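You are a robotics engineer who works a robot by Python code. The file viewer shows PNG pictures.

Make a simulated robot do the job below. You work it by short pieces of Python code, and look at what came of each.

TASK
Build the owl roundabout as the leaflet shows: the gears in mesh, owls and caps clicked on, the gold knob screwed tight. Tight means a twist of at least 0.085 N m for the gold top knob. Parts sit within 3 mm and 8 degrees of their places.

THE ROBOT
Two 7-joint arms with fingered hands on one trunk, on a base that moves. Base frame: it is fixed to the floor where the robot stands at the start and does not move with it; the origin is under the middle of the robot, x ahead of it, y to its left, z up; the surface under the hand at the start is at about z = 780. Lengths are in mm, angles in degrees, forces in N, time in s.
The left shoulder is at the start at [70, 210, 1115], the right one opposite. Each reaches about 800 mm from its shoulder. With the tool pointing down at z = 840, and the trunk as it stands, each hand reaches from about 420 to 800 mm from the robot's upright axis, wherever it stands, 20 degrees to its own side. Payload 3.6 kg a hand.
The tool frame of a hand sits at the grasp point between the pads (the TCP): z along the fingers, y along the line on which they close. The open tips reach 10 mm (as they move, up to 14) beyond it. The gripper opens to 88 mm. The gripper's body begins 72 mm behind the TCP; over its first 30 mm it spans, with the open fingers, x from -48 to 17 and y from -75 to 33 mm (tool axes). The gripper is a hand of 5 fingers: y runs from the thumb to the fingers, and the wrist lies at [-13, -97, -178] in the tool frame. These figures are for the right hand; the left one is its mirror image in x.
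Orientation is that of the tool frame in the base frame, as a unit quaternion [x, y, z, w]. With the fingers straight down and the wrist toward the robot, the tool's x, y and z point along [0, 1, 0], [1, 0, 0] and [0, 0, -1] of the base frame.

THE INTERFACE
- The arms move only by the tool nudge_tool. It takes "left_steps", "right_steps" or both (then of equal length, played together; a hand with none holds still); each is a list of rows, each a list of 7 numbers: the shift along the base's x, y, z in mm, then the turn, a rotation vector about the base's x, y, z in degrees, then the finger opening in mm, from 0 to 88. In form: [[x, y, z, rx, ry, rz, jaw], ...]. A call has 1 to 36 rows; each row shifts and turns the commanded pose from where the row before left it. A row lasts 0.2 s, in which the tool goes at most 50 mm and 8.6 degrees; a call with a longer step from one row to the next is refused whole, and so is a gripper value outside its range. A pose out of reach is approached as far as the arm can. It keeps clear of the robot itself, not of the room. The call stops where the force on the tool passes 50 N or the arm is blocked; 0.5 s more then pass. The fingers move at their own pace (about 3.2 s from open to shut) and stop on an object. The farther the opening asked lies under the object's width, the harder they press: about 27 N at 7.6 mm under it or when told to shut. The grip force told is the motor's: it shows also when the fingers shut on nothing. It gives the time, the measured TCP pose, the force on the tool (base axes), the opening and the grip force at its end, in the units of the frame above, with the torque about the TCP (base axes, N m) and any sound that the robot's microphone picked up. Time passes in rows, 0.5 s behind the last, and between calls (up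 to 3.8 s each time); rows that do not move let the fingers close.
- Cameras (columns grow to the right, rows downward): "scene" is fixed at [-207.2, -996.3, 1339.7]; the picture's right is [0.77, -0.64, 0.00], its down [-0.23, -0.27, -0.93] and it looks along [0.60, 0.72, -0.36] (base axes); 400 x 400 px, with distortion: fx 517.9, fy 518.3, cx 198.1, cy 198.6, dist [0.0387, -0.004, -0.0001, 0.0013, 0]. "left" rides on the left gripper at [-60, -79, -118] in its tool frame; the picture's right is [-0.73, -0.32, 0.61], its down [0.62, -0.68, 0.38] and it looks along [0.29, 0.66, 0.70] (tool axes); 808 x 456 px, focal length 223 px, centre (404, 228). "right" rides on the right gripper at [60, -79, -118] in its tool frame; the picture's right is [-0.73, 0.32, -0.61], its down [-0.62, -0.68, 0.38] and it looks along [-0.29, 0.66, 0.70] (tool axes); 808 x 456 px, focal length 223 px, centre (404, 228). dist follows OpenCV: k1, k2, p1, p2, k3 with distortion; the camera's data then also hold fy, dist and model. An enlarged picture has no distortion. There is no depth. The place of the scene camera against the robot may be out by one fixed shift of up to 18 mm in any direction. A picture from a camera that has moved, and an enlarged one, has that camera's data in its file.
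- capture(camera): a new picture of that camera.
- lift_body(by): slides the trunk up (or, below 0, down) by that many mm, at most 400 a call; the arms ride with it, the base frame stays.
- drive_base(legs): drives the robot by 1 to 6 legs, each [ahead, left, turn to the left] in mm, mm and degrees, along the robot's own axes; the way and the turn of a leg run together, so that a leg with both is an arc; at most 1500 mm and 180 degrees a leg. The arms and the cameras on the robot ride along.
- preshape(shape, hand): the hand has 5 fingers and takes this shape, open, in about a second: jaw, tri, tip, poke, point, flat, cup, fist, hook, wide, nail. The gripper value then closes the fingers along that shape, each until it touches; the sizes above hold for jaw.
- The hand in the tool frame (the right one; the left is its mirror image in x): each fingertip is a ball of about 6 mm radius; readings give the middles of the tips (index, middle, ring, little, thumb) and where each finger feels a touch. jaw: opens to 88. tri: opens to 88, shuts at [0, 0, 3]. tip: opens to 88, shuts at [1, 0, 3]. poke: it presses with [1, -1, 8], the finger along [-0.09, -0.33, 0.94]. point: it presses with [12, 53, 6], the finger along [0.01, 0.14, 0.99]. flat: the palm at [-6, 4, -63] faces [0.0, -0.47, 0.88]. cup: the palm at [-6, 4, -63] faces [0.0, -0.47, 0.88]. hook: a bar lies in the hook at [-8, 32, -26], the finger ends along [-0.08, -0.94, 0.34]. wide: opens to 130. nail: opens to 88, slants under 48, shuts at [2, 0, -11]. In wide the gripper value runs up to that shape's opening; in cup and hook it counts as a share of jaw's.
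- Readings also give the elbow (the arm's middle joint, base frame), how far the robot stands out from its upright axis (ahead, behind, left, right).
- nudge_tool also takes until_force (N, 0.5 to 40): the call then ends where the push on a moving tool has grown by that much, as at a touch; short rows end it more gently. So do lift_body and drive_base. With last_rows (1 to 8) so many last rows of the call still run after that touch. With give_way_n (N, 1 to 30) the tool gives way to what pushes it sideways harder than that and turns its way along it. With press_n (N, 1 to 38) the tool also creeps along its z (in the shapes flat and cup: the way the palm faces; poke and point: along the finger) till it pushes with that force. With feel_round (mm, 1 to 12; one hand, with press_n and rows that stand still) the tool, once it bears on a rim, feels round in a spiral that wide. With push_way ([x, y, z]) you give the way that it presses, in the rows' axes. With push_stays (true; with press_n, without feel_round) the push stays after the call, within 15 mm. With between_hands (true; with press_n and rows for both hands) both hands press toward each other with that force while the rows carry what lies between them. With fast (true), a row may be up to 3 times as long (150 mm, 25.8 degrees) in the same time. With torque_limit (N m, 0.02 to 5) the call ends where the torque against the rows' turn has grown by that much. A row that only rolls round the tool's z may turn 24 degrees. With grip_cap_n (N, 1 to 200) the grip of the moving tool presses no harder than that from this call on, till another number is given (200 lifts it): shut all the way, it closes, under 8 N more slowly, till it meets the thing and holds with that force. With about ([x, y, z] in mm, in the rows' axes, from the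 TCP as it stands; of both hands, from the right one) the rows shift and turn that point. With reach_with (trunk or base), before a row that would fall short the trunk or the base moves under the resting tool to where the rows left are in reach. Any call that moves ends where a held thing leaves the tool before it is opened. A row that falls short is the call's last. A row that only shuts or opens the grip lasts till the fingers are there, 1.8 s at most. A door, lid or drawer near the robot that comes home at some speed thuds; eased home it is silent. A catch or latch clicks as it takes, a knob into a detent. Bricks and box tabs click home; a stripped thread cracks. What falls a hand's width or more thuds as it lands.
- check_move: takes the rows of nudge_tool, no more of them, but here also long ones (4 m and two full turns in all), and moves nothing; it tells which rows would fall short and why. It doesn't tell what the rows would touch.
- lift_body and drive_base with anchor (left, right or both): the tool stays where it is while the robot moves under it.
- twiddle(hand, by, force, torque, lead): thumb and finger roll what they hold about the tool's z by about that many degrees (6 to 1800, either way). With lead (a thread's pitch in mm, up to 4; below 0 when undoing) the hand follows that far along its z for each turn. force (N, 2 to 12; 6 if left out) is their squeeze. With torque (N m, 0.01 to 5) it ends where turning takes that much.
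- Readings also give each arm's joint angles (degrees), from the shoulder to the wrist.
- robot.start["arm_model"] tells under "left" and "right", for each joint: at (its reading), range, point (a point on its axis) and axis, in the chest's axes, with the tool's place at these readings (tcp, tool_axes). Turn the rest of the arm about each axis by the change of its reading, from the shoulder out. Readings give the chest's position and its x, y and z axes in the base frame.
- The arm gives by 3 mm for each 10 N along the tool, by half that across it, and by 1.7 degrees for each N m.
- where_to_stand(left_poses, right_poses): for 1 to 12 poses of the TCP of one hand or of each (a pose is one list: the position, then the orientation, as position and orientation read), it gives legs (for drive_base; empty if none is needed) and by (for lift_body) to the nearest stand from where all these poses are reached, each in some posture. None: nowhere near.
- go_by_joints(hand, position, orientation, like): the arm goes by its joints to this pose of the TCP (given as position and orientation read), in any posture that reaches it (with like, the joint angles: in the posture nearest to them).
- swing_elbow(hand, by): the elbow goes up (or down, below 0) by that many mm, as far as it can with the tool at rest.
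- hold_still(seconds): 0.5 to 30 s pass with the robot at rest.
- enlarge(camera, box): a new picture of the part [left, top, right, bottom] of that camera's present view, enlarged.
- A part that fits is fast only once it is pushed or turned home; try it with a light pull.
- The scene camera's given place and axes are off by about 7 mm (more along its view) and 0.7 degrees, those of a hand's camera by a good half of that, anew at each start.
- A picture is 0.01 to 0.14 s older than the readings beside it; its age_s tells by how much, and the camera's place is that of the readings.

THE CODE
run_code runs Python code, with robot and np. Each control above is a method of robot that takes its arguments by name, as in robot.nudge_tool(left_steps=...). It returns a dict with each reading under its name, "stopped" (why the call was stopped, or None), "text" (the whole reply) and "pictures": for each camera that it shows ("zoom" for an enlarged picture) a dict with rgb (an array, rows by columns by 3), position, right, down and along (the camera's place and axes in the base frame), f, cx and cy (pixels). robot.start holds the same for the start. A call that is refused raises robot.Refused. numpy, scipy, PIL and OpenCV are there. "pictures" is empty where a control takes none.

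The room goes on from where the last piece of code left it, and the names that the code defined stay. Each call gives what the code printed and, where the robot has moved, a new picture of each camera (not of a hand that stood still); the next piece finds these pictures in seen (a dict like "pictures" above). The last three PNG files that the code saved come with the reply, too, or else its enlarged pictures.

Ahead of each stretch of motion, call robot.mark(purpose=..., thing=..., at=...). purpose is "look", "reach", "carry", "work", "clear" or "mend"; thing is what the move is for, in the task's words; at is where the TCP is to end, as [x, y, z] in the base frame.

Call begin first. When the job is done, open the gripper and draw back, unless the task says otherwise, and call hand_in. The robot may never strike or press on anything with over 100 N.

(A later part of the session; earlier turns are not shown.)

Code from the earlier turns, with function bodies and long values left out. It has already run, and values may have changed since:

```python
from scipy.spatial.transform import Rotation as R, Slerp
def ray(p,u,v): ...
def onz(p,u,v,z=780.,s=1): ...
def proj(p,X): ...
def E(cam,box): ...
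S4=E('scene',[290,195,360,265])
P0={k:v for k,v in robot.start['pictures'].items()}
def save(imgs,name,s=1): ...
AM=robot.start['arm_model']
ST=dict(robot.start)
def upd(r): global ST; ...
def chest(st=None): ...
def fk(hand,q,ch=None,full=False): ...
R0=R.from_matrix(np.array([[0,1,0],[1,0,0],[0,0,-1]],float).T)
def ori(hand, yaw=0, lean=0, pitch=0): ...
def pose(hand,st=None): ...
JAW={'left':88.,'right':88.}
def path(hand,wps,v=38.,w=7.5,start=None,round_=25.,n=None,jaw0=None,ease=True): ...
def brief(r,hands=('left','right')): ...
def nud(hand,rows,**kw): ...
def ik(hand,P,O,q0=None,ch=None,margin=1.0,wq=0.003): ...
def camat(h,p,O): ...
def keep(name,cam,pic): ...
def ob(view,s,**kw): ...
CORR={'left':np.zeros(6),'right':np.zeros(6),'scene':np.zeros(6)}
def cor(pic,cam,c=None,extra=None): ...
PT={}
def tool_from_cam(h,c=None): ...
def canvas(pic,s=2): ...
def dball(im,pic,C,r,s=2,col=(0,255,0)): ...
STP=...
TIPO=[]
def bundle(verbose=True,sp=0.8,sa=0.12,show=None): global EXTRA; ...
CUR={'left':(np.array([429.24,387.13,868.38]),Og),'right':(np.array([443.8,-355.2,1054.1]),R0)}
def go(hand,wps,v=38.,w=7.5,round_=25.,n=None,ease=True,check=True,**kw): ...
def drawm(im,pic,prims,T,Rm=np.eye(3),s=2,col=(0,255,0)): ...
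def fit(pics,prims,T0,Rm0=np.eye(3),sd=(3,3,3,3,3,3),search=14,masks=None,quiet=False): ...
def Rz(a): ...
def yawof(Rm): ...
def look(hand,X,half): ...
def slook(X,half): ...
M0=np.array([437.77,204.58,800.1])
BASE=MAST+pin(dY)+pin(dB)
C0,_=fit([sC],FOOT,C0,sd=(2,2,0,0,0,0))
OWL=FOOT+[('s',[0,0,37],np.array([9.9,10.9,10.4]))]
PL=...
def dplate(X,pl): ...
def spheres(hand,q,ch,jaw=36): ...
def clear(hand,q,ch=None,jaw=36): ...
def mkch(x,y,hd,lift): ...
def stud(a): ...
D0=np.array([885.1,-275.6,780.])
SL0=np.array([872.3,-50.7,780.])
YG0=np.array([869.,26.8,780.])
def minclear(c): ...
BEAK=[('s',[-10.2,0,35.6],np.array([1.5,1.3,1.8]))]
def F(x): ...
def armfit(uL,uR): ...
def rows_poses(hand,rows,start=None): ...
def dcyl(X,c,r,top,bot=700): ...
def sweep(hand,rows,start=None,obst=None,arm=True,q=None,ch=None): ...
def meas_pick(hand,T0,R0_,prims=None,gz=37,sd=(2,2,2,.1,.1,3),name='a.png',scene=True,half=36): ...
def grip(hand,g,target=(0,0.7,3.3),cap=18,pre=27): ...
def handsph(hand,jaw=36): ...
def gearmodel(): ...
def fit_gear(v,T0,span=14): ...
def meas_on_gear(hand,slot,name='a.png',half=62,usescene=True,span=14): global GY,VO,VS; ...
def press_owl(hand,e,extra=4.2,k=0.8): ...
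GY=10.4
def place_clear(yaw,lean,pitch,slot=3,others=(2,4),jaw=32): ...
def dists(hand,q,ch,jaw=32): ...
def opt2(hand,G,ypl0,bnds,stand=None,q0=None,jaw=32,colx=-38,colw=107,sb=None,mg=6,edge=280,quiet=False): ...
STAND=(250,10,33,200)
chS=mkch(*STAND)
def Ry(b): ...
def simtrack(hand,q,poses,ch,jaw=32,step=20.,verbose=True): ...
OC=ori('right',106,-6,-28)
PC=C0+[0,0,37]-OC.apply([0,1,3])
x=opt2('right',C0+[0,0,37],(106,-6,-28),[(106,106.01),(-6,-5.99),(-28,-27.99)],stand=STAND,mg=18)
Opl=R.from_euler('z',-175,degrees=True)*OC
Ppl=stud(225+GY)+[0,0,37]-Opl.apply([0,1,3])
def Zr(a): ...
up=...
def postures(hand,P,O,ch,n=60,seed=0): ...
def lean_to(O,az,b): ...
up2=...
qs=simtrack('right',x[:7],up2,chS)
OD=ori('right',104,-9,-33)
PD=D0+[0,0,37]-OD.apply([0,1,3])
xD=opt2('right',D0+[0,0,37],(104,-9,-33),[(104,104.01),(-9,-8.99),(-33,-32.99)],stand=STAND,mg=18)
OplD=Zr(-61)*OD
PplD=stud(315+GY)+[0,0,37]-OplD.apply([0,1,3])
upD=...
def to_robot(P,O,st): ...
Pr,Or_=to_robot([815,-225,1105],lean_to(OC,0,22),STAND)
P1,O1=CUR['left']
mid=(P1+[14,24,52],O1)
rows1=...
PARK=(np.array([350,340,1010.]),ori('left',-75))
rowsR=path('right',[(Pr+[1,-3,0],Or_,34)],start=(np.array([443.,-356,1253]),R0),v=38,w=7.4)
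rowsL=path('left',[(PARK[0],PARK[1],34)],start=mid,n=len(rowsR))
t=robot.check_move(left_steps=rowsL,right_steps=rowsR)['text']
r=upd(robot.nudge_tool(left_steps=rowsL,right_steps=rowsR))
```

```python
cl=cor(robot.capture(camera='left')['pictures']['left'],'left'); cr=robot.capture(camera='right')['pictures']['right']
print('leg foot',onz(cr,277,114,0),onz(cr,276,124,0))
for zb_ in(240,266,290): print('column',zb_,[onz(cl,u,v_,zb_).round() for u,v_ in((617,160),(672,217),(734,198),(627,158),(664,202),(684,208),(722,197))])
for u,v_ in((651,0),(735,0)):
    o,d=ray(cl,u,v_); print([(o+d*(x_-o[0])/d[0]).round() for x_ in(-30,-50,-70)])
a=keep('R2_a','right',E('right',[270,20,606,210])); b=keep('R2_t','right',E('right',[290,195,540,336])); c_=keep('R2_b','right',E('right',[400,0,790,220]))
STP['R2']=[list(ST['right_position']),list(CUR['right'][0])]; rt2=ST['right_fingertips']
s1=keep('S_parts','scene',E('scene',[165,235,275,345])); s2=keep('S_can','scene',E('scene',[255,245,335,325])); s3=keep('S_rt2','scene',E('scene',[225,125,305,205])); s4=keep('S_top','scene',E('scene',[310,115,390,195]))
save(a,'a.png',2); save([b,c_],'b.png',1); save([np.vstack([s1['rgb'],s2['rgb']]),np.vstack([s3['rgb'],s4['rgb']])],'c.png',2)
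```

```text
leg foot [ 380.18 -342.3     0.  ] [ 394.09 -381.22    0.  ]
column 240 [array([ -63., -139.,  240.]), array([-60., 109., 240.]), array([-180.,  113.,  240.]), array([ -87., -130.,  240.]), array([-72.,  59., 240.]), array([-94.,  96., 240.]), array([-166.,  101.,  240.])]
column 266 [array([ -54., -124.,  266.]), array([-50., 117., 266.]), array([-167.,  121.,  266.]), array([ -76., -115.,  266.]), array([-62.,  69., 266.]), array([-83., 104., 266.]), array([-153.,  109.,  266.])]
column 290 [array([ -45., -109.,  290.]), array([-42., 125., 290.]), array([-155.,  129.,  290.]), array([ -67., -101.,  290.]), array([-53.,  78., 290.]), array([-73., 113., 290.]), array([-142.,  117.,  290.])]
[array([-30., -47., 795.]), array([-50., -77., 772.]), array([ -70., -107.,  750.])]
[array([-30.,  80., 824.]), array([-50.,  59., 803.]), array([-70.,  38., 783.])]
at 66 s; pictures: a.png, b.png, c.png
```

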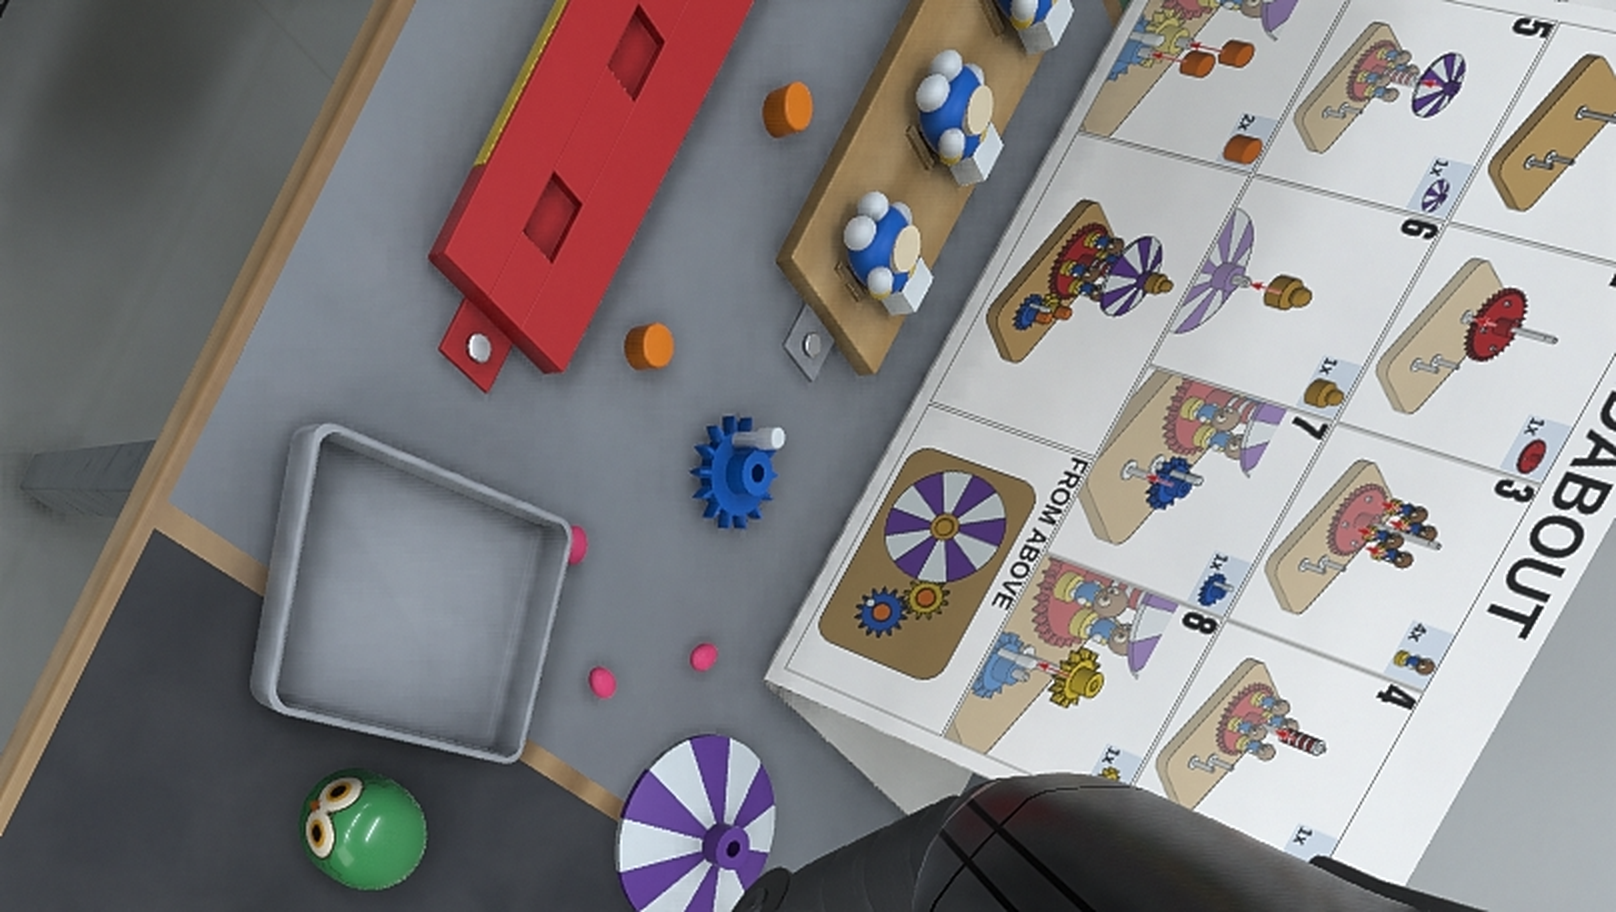

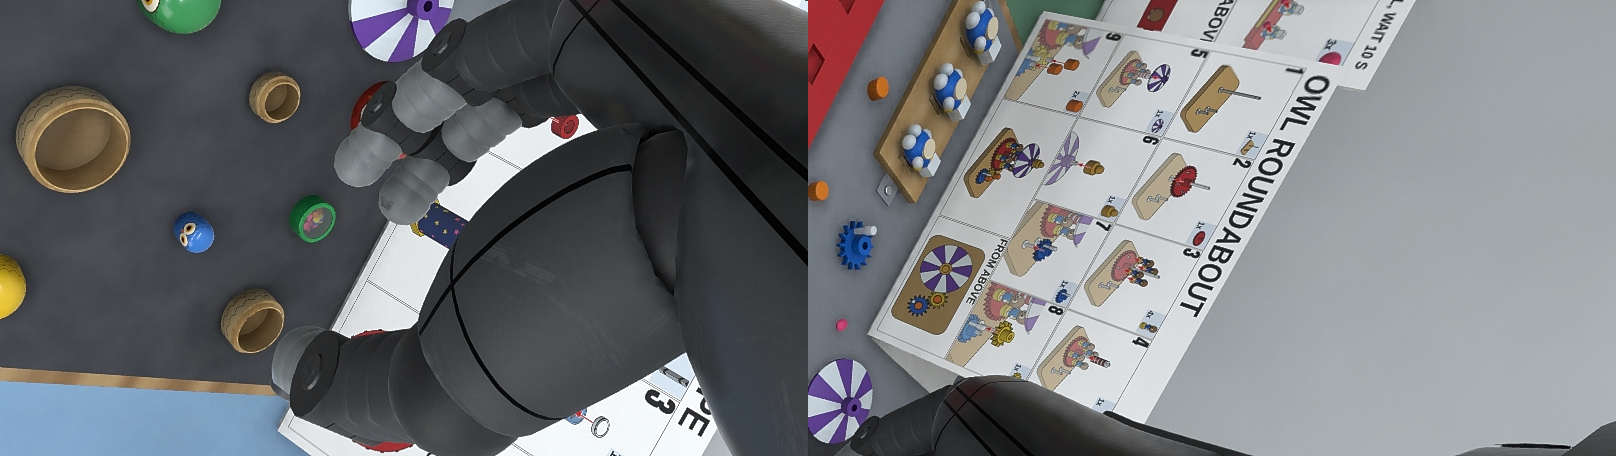

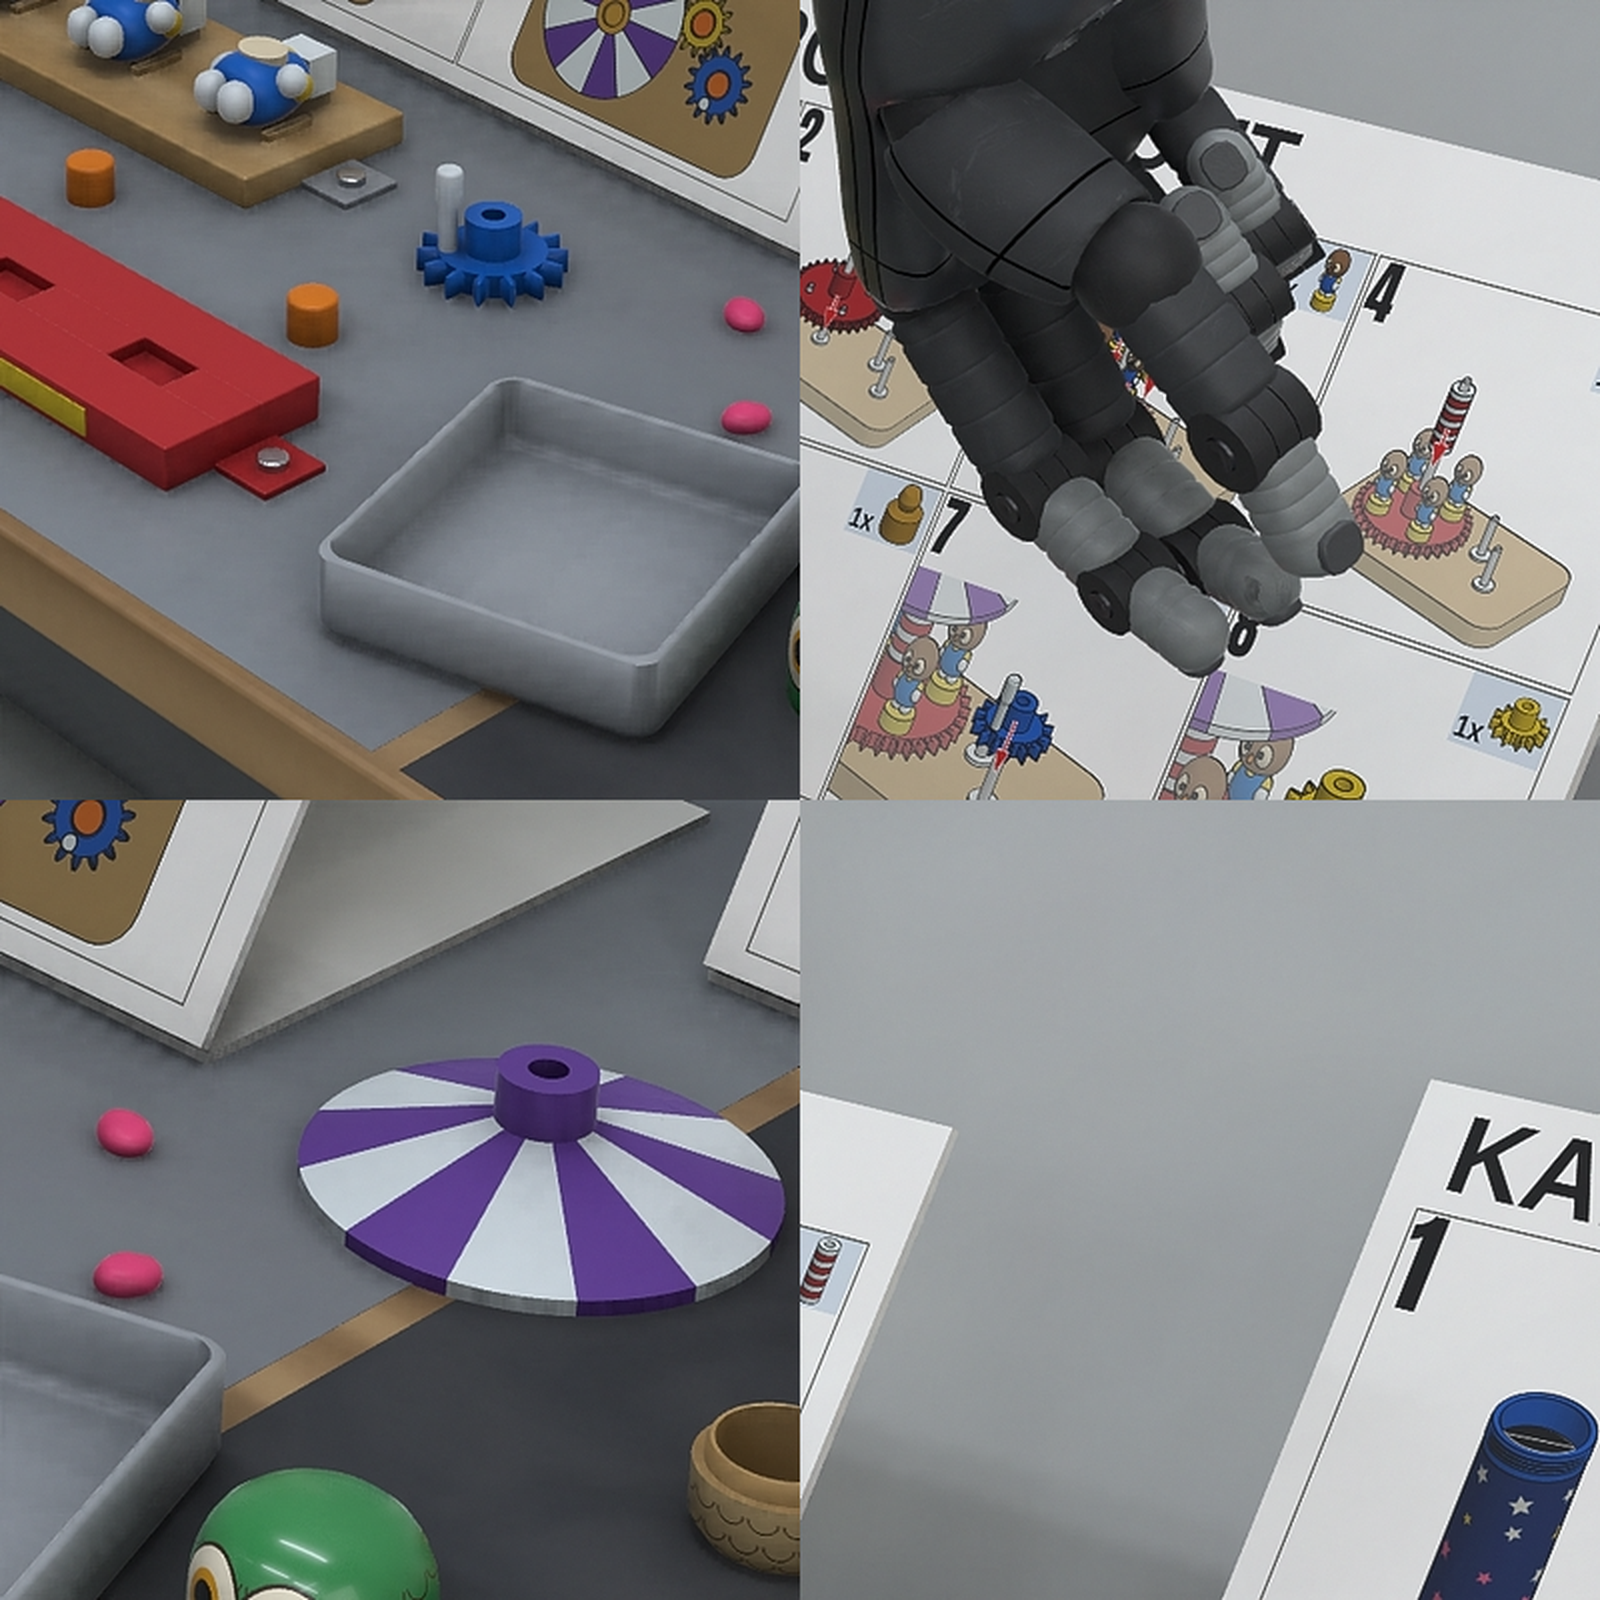

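```python
ob('R1_a',1,bh=(416,173.5),bk=(394.5,173),ch=(661,180),sc1=(321,392),sc2=(323,119.5),lBR=(553,145),kBL=(678,75),p1=(535,194),p2=(546,271))
ob('R1_b',1,lTR=(355,152),kTL=(512,96))
ob('R2_a',2,bh=(757,473),bk=(776,438),ch=(733,849),sc1=(480,348),sc2=(813,345),lBR=(764,680),p1=(704,657),p2=(603,683))
ob('S_parts',2,bh=(492,214),bk=(449,169),sc1=(273,457),sc2=(351,173))
ob('S_can',2,ch=(548,269),lBR=(204,249),kBL=(704,165),p1=(125,333),p2=(128,474))
ob('S_top',2,lTR=(152,329),kTL=(631,279))
for t,(u,v_) in zip((rt2[0],rt2[1],rt2[4]),((357,163),(402,202),(302,357))): TIPO.append(('R2_t','R2',t,u,v_))
for t,(u,v_) in zip((rt2[0],rt2[1],rt2[4]),((388,634),(462,585),(515,532))): TIPO.append(('S_rt2','R2',t,u/2,v_/2))
OLD={k:v_.copy() for k,v_ in CORR.items()}
bundle()
```

```text
left [-4.92 -2.42 -4.33 -0.02 -0.15 -0.4 ] +- [0.74 0.74 1.09 0.13 0.14 0.12]
right [-0.07 -1.27  2.58  0.24  0.03  0.1 ] +- [0.88 1.02 1.31 0.16 0.14 0.2 ]
scene [  4.52 -16.66 -15.39  -0.12   0.1    0.02] +- [2.37 2.07 3.65 0.11 0.11 0.13]
bh [ 516.67 -256.18  802.53] +- [1.84 1.76 2.07]
bk [ 505.93 -247.42  818.08] +- [1.77 1.76 1.96]
bt [427.43 113.05 830.17] +- [0.91 0.88 0.63]
bw [427.4  113.05 800.18] +- [0.91 0.88 0.63]
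ch [ 608.63 -399.89  812.2 ] +- [2.07 1.21 2.13]
hub0 [434.49 392.67 808.15] +- [0.87 0.89 0.73]
kBL [ 713.12 -363.91  787.26] +- [2.81 1.46 2.51]
kTL [ 862.89 -358.   1046.22] +- [3.21 1.26 1.52]
lBR [ 592.94 -316.31  787.13] +- [2.15 1.54 2.26]
lTR [ 742.85 -312.25 1045.68] +- [2.41 1.13 1.24]
mt [437.57 204.54 920.81] +- [0.82 0.78 0.72]
mw [437.6  204.55 800.19] +- [0.83 0.78 0.63]
p1 [ 553.92 -328.75  785.22] +- [1.95 1.5  2.21]
p2 [ 511.2  -369.86  785.11] +- [1.73 1.38 2.18]
s0a [458.86 372.14 794.36] +- [0.84 0.84 0.74]
s0b [454.35 416.96 794.36] +- [0.89 0.92 0.75]
s0c [414.2  367.65 794.36] +- [0.86 0.83 0.74]
s0d [409.53 412.48 794.36] +- [0.88 0.89 0.74]
sc1 [ 388.92 -301.95  787.96] +- [1.38 1.73 2.12]
sc2 [ 518.56 -187.8   788.62] +- [1.99 2.13 2.17]
yg [869.6   26.03 801.64] +- [2.7  2.38 1.74]
yt [456.   140.54 830.18] +- [0.85 0.86 0.63]
yw [455.96 140.49 800.19] +- [0.86 0.86 0.63]
rms px 0.2623396430869573 []
tips mm [ 0.3  1.   0.5 -0.1 -0.5  0.2  1.  -1.4 -0.4 -0.3  0.8  0.1 -0.5 -0.4  0.1  0.5 -0.1  1.1  0.2 -0.3  0.4 -0.5  0.4 -0.3  0.9  0.2  0.5 -0.1  0.6 -0.6 -1.8
  0.3]
{'L0': array([ 564.18,   67.9 , 1011.14]), 'L1': array([449.81, 289.42, 980.72]), 'L2': array([429.24, 387.18, 868.41]), 'R1': array([ 443.17, -355.79, 1253.05]), 'R2': array([ 347.54, -507.07, 1105.54])} {'L0': array([-0.59, -0.13, -0.1 ,  0.01,  0.02,  0.02]), 'L1': array([ 1.55,  0.04, -0.61,  0.06,  0.01,  0.05]), 'L2': array([ 0.67,  0.33,  0.38, -0.1 , -0.02, -0.01]), 'R1': array([ 0.39, -0.65, -0.24,  0.01, -0.  ,  0.  ]), 'R2': array([-1.14, -0.9 ,  0.21,  0.02,  0.  ,  0.01])}
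at 66 s; pictures: none, as the robot has not moved
```

```python
M0=np.array([437.59,204.55,800.19]); SC=cor(P0['scene'],'scene')
sC=slook(C0+[0,0,22],32); 
C0,_=fit([sC],OWL,C0,Rz(185),sd=(2,2,0,0,0,0)); D0=onz(cor(S4,'scene'),556,428,780,2); print(C0,D0)
STAND=(258,10,33,200); chS=mkch(*STAND)
def leg_for(cur,tgt):
    d=Rz(-cur[2])[:2,:2]@(np.array(tgt[:2])-cur[:2]); th=np.radians(tgt[2]-cur[2])
    if abs(th)<1e-4: return [float(d[0]),float(d[1]),0.]
    Vm=np.array([[np.sin(th),-(1-np.cos(th))],[1-np.cos(th),np.sin(th)]])/th; a=np.linalg.solve(Vm,d); return [float(a[0]),float(a[1]),float(np.degrees(th))]
leg=leg_for(np.array(ST['robot x, y, heading']),STAND); print(leg)
for t in np.linspace(0.5,1,6):
    th=np.radians(leg[2])*t; Vm=np.array([[np.sin(th),-(1-np.cos(th))],[1-np.cos(th),np.sin(th)]])/np.radians(leg[2]); xy=Vm@leg[:2]
    print(xy.round(),minclear(clear('right',ST['right_joint angles'],mkch(xy[0]+1,xy[1]-3,np.degrees(th),200))),minclear(clear('left',ST['left_joint angles'],mkch(xy[0]+1,xy[1]-3,np.degrees(th),200))))
OC=ori('right',106,-7,-28); PC=C0+[0,0,37]-OC.apply([0,1,3])
down=[(PC+[-28,0,215],Ry(-16)*OC),(PC+[-8,0,140],Ry(-7)*OC),(PC+[-1,0,55],Ry(-1)*OC),(PC,OC)]
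qs=simtrack('right',ST['right_joint angles'],down,chS)
```

```text
fit: shift [[5.0, 0.0]] d [ 0.56 -0.68  0.    0.   -0.    0.  ] +- [0.05 0.04 0.   0.   0.   0.  ] inl 82 / 134
[ 867.96 -234.7   780.  ] [ 885.73 -276.37  780.  ]
[253.25524319531095, -61.746276463318274, 32.8]
[129. -12.] (139, 'owlleaf:hand') (342, 'leftleaf:hand')
[155. -10.] (92, 'owlleaf:hand') (339, 'leftleaf:hand')
[181.  -7.] (53, 'owlleaf:hand') (337, 'leftleaf:hand')
[207.  -2.] (34, 'owlleaf:hand') (336, 'leftleaf:hand')
[232.   4.] (45, 'owlleaf:hand') (336, 'leftleaf:hand')
[257.  12.] (69, 'owlleaf:hand') (337, 'leftleaf:hand')
   [ 839. -234. 1035.] q [ 20. 108. -53. 114.  86. -35. -61.] elb [ 583. -384. 1392.] err 0.0 (46, 'owlleaf:hand')
   [ 859. -234.  960.] q [ 18.  92. -49.  97.  91. -45. -73.] elb [ 614. -375. 1309.] err 0.0 (37, 'owlleaf:cam')
   [ 866. -234.  875.] q [ 19.  76. -50.  78.  90. -51. -83.] elb [ 630. -346. 1231.] err 0.0 (20, 'owlleaf:cam')
   [ 867. -234.  820.] q [ 20.  67. -51.  66.  89. -49. -89.] elb [ 633. -322. 1189.] err 0.0 (5, 'owlleaf:fore')
at 66 s; pictures: 324_zoom.png
```

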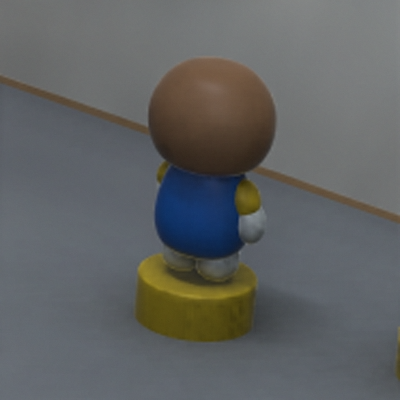

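```python
robot.mark(purpose='reach',thing='owl',at=F(PC))
r=upd(robot.drive_base(legs=[leg])); brief(r); print(r['robot x, y, heading'],r['chest position'],r['chest axes'])
print(clear('right',r['right_joint angles']),fk('right',r['right_joint angles'])[0],tool_from_cam('right')[0])
```

```text
stopped: None | t 68.3
  left [374.2, 490.6, 1013.0] [0.914, 0.405, -0.001, -0.001] F [-0.3, 0.4, -0.1] T [-0.01, 0.0, 0.01] gap 32.4 grip 0.0
    tips [[-8.7, 23.1, 3.5], [8.2, 22.7, 3.3], [20.9, -6.7, -46.9], [30.9, -6.7, -52.0], [0.1, -23.4, 3.1]] q [96.8, 93.7, -120.1, 115.0, 116.7, -50.7, -71.2] elbow [45.9, 489.2, 1299.4]
  right [832.2, -224.1, 1105.1] [-0.099, 0.924, -0.258, 0.264] F [0.1, 0.9, 1.7] T [0.01, -0.02, 0.0] gap 33.7 grip 0.0
    tips [[6.8, 22.8, 3.3], [-8.0, 22.4, 3.5], [-20.8, -6.4, -47.1], [-31.1, -6.6, -51.3], [0.3, -23.2, 1.9]] q [25.9, 120.5, -51.9, 124.8, 85.9, -33.8, -54.9] elbow [553.1, -378.8, 1444.1]
[264.8, 12.7, 32.9] [266.4, 15.0, 1316.1] [[0.8387, 0.5446, -0.0022], [-0.5446, 0.8387, 0.0], [0.0018, 0.0011, 1.0]]
{'owlleaf': (76, 'hand'), 'kal': (128, 'hand'), 'leftleaf': (335, 'hand'), 'wall': (79, 'hand'), 'wedge': (121, 'hand')} [ 830.12 -222.91 1109.01] [ 833.61 -222.86 1106.72]
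at 68 s; pictures: scene, right, left
```

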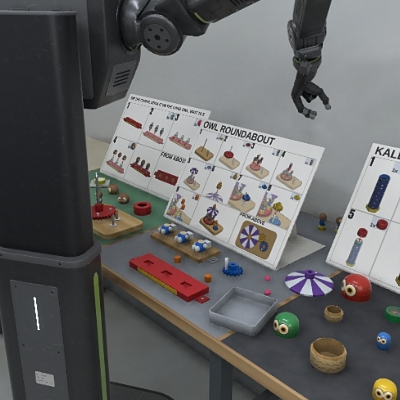

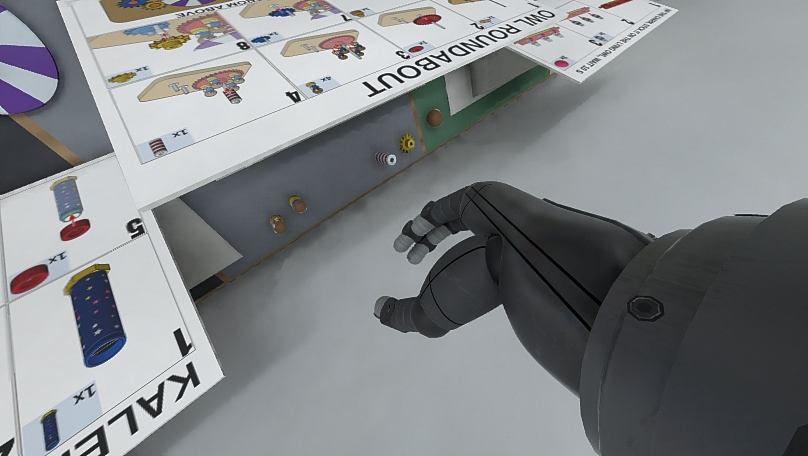

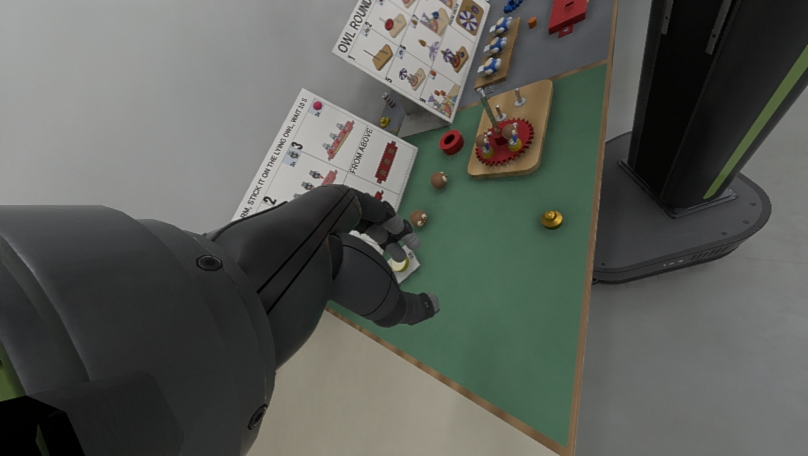

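```python
cr=cor(robot.capture(camera='right')['pictures']['right'],'right')
print('lTR',proj(cr,PT['lTR']),'kTL',proj(cr,PT['kTL']))
v=look('left',M0+[0,-30,30],80); Tb,Rb=fit(v,BASE,M0,sd=(3,3,3,.15,.15,.15),search=16); print('base seen by left at',Tb-M0)
v2=look('left',M0+[0,0,20],60); Tg,Rg=fit_gear(v2,Tb); print('gear',Tg-Tb,yawof(Rg)); GY=yawof(Rg)
im0=canvas(v2,1); drawm(im0,v2,gearmodel(),Tg,Rg,s=1)
vo=look('right',(C0+D0)/2+[0,0,20],45); vs=look('right',(SL0+YG0)/2+[0,0,20],60)
SLV=[('c',[0,0,50],9),('c',[0,0,50],4.3),('c',[0,0,0],9,'near'),('l',[0,0,0],9,50)]
YEL=[('c',[0,0,22],8.5),('c',[0,0,22],3.6),('c',[0,0,8],8.5,'near'),('l',[0,0,8],8.5,14),('c',[0,0,8],14.25)]
im=canvas(vo); drawm(im,vo,OWL+BEAK,C0,Rz(185)); drawm(im,vo,OWL+BEAK,D0,Rz(71)); save(im,'a.png')
im=canvas(vs); drawm(im,vs,SLV,SL0); drawm(im,vs,YEL,YG0); save(im,'b.png'); save(im0,'c.png')
```

```text
lTR [133.54 204.08] kTL [220.3  372.81]
fit: shift [[0.0, -6.0]] d [-0.64 -0.18  2.16 -0.14  0.11 -0.06] +- [0.23 0.43 0.36 0.04 0.06 0.05] inl 245 / 331
base seen by left at [-0.64 -0.18  2.16]
gear [0.03 0.97 0.65] 10.81
at 68 s; pictures: a.png, b.png, c.png
```

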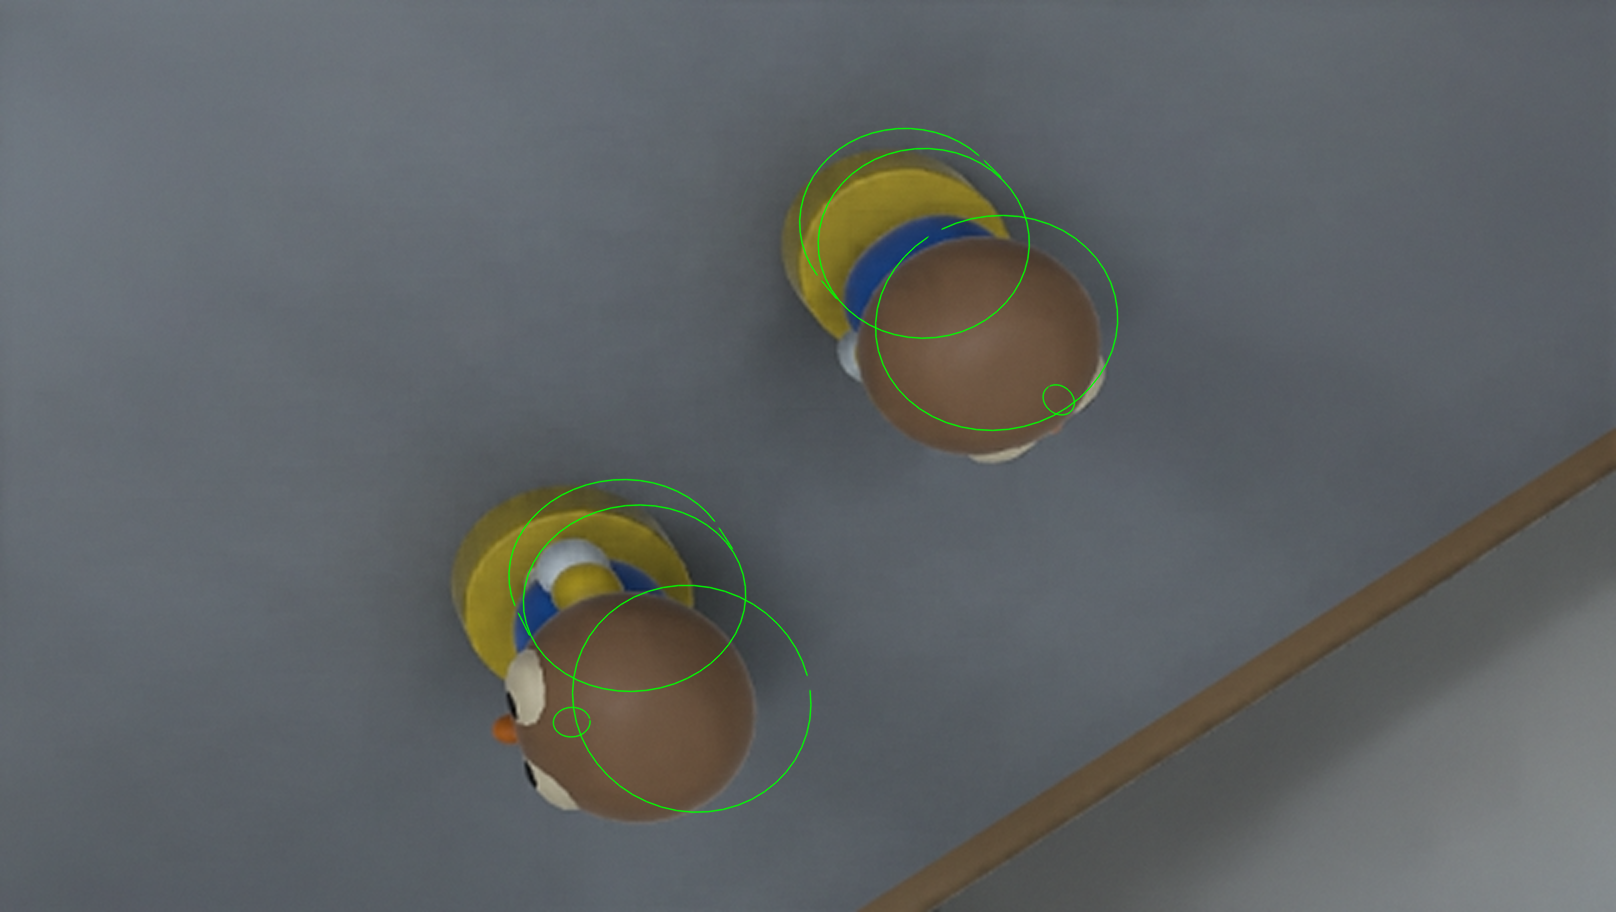

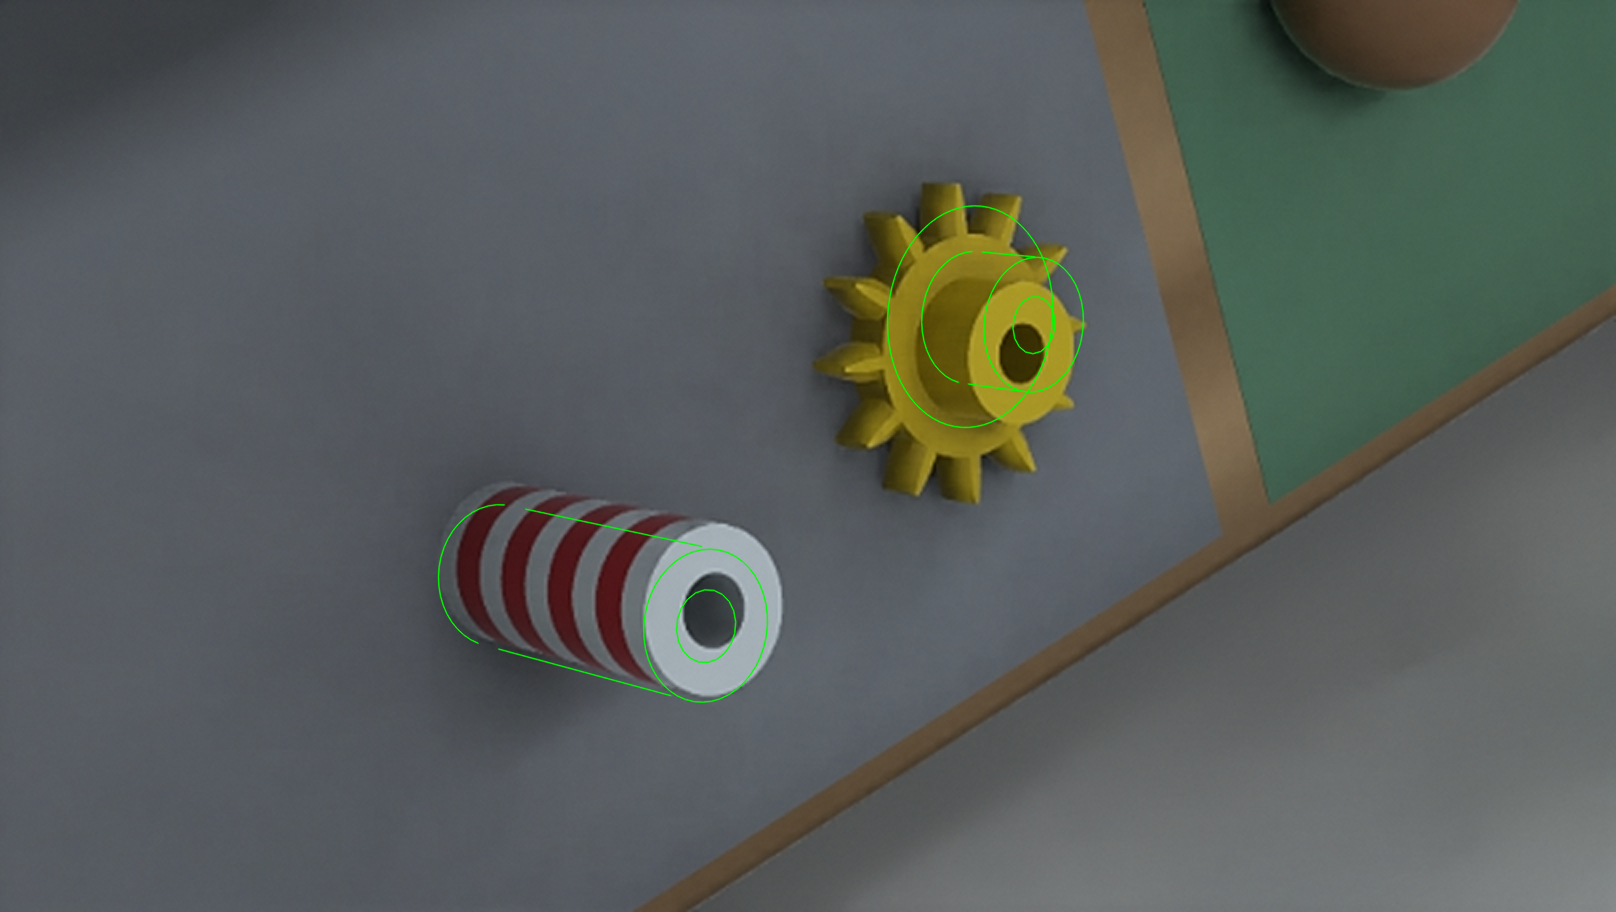

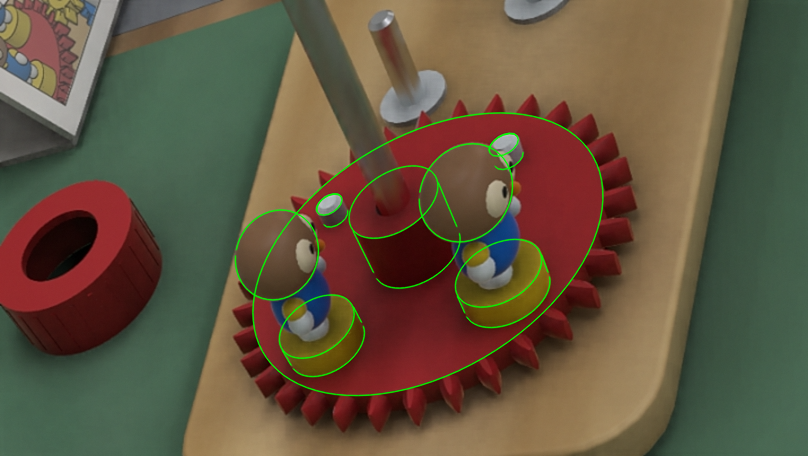

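```python
SLV=[('c',[0,0,50],10),('c',[0,0,50],4.4),('c',[0,0,0],10,'near'),('l',[0,0,0],10,50)]
YEL=[('c',[0,0,22],9),('c',[0,0,22],3.75),('c',[0,0,8],9,'near'),('l',[0,0,8],9,14),('c',[0,0,8],14.25)]
sd_=(3,3,.5,0,0,0)
C0,_=fit(vo,OWL,C0+[0.5,-2,0],Rz(185),sd=sd_); D0,_=fit(vo,OWL,D0+[-2,-5,0],Rz(71),sd=sd_); SL0,_=fit(vs,SLV,SL0,sd=sd_); YG0,_=fit(vs,YEL,YG0+[3,0,0],sd=sd_); print(C0,D0,SL0,YG0)
print('wall',onz(vo,935,912,780,2),onz(vo,1616,470,780,2),onz(vs,690,912,780,2),onz(vs,1616,320,780,2))
im=canvas(vo,1); drawm(im,vo,OWL+BEAK,C0,Rz(185),s=1); drawm(im,vo,OWL+BEAK,D0,Rz(71),s=1); im2=canvas(vs,1); drawm(im2,vs,SLV,SL0,s=1); drawm(im2,vs,YEL,YG0,s=1); save([im,im2],'a.png')
VS_far=vs
def resync(hand):
    p1,O1=pose(hand); p2,O2=tool_from_cam(hand); CUR[hand]=((p1+p2)/2,R.concatenate([O1,O2]).mean())
resync('right'); resync('left')
OC=ori('right',106,-7,-28); PC=C0+[0,0,37]-OC.apply([0,1,3])
down=[(PC+[-24,0,215],Ry(-16)*OC,34),(PC+[-8,0,140],Ry(-7)*OC,34),(PC+[-1,0,60],Ry(-1)*OC,34)]
rows=path('right',down,start=CUR['right'],v=28); sweep('right',rows,obst={'C':(C0[:2],11,827.4),'D':(D0[:2],11,827.4)})
r=go('right',down,v=28); print(clear('right',r['right_joint angles']))
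```

```text
fit: shift [[-1.0, 4.0]] d [ 0.53 -0.59  0.19  0.   -0.   -0.  ] +- [0.14 0.03 0.4  0.   0.   0.  ] inl 76 / 134
fit: shift [[2.0, -2.0]] d [-0.18  0.51 -0.01 -0.   -0.   -0.  ] +- [0.15 0.04 0.39 0.   0.   0.  ] inl 81 / 134
fit: shift [[3.0, -7.0]] d [-1.31  1.53  0.27 -0.   -0.    0.  ] +- [0.15 0.21 0.39 0.   0.   0.  ] inl 116 / 157
fit: shift [[-7.0, 3.0]] d [ 0.22 -2.08  0.28  0.   -0.   -0.  ] +- [0.17 0.31 0.47 0.   0.   0.  ] inl 71 / 178
[ 868.99 -237.29  780.19] [ 883.55 -280.85  779.99] [870.99 -49.17 780.27] [872.22  24.72 780.28]
wall [ 936.18 -271.85  780.  ] [ 932.59 -183.87  780.  ] [927.6  -39.91 780.  ] [921.19 152.31 780.  ]
{'C': (32.7, 0, 11.0), 'D': (55.8, 2, 11.0), 'owlleaf': (22, 'cam', 8.3), 'wall': (22, 'j6', 11.0)} q end [ 20.  79. -52.  81.  92. -49. -83.] ik err 0.2
stopped: None | t 70.9
  right [867.1, -236.0, 880.1] [-0.147, 0.956, -0.232, 0.103] F [0.2, 0.6, 0.8] T [0.01, 0.02, 0.01] gap 33.7 grip 0.1
    tips [[6.8, 22.8, 3.3], [-8.0, 22.4, 3.5], [-20.8, -6.4, -47.1], [-31.1, -6.6, -51.3], [0.3, -23.2, 1.9]] q [18.7, 79.6, -51.6, 82.1, 92.1, -47.6, -81.9] elbow [634.7, -352.9, 1247.3]
   * right joints allow a turn about the tool's z of : [30.0, -130.0]
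    CUR [ 867.5  -236.89  880.29] cam-derived [ 867.81 -235.78  878.44] rot err [ 0.14 -0.21 -0.25]
{'owlleaf': (30, 'cam'), 'kal': (63, 'j6'), 'leftleaf': (352, 'hand'), 'wall': (25, 'j6'), 'wedge': (64, 'cam')}
at 71 s; pictures: scene, right, a.png
```

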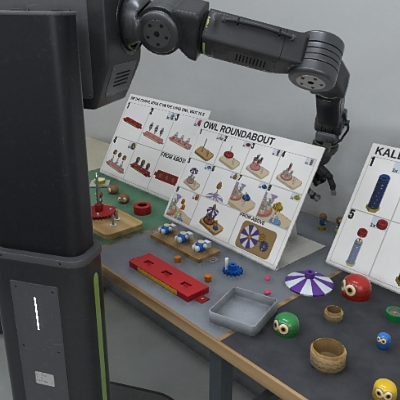

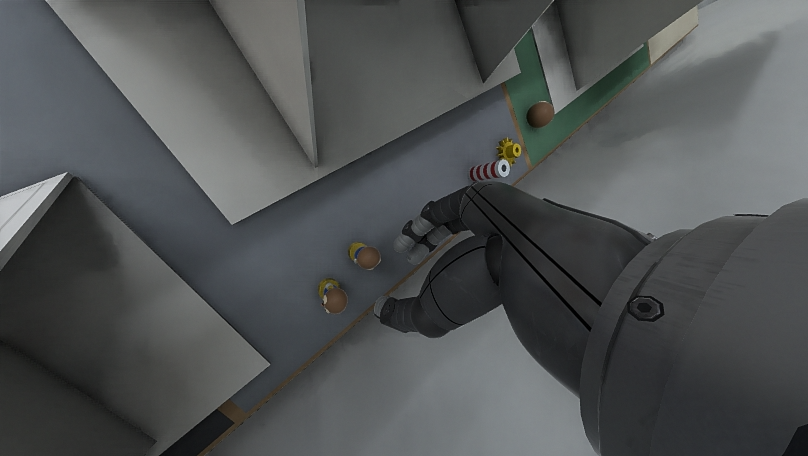

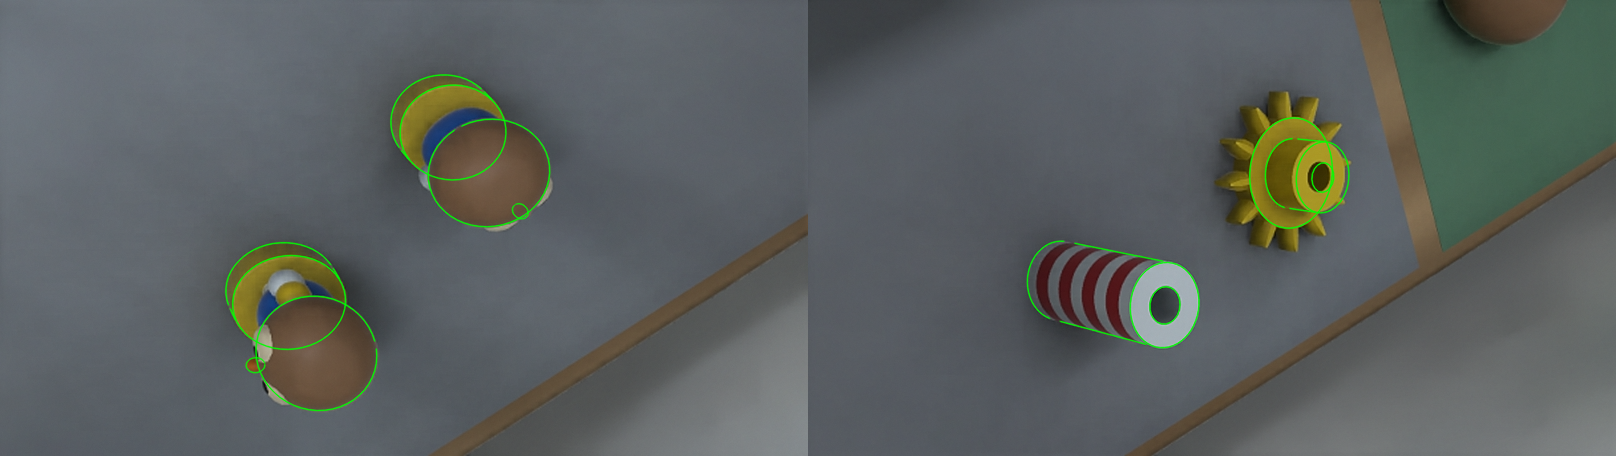

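```python
def wall_d(X): return (925-0.033*X[:,1])-X[:,0]
def guss_d(X):
    xe=775-(X[:,2]-783)*0.3; dx=np.maximum(X[:,0]-xe,0)*0.96; dy=np.minimum(abs(X[:,1]-24),abs(X[:,1]+230))-2; dz=np.maximum(X[:,2]-1000,0)
    return np.sqrt(dx**2+np.maximum(dy,0)**2+dz**2+1e-9)+np.where(X[:,0]<590+(X[:,2]-785)*0.56,999,0)
def clear(hand,q,ch=None,jaw=36):
    X,r,nm=spheres(hand,q,ch or chest(),jaw); out={}
    for k,d in [(k,dplate(X,pl)) for k,pl in PL.items()]+[('wall',wall_d(X)),('wedge',guss_d(X))]:
        d=d-r; out[k]=(round(float(d.min())),nm[d.argmin()])
    return out
def dists(hand,q,ch,jaw=32):
    X,r,nm=spheres(hand,q,ch,jaw); return np.concatenate([dplate(X,pl)-r for pl in PL.values()]+[wall_d(X)-r,(guss_d(X)-r)[:23]])
print(fk('right',ST['right_joint angles'])[0],fk('right',ST['right_joint angles'],full=True)[2][3])
for le,pi in((-7,-28),(-4,-28),(-3,-28),(-2,-30),(-3,-24)):
    O_=ori('right',106,le,pi); P_=C0+[0,0,37]-O_.apply([0,1,3]); q=simtrack('right',ST['right_joint angles'],[(P_,O_)],chest(),verbose=False)[0]
    H=handsph('right',34); X=P_+O_.apply(H[:,:3])
    print(le,pi,{k:v_ for k,v_ in clear('right',q).items() if v_[0]<45},'to D %.1f'%(dcyl(X,D0[:2],11,827)-H[:,3]).min(),place_clear(106-175,le,pi,jaw=28))
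s=cor(E('scene',[240,10,400,170]),'scene'); im=canvas(s,2.5); X,rr,nm=spheres('right',ST['right_joint angles'],chest(),34)
for x_,r_,n_ in zip(X,rr,nm):
    if n_ in('fore','j6'): dball(im,s,x_,r_,2.5)
save(im,'a.png')
```

```text
[ 865.61 -237.35  882.75] [ 634.28 -350.92 1247.75]
-7 -28 {'owlleaf': (9, 'fore'), 'wall': (24, 'j6')} to D 6.4   0( 9)/10
-4 -28 {'owlleaf': (11, 'fore'), 'wall': (15, 'j6')} to D 6.4   3( 9)/10
-3 -28 {'owlleaf': (12, 'fore'), 'wall': (12, 'j6')} to D 6.4   4( 9)/10
-2 -30 {'owlleaf': (12, 'fore'), 'wall': (10, 'j6')} to D 7.0   7( 9)/11
-3 -24 {'owlleaf': (12, 'fore'), 'wall': (10, 'j6')} to D 5.5   0( 9)/ 9
at 71 s; pictures: a.png
```

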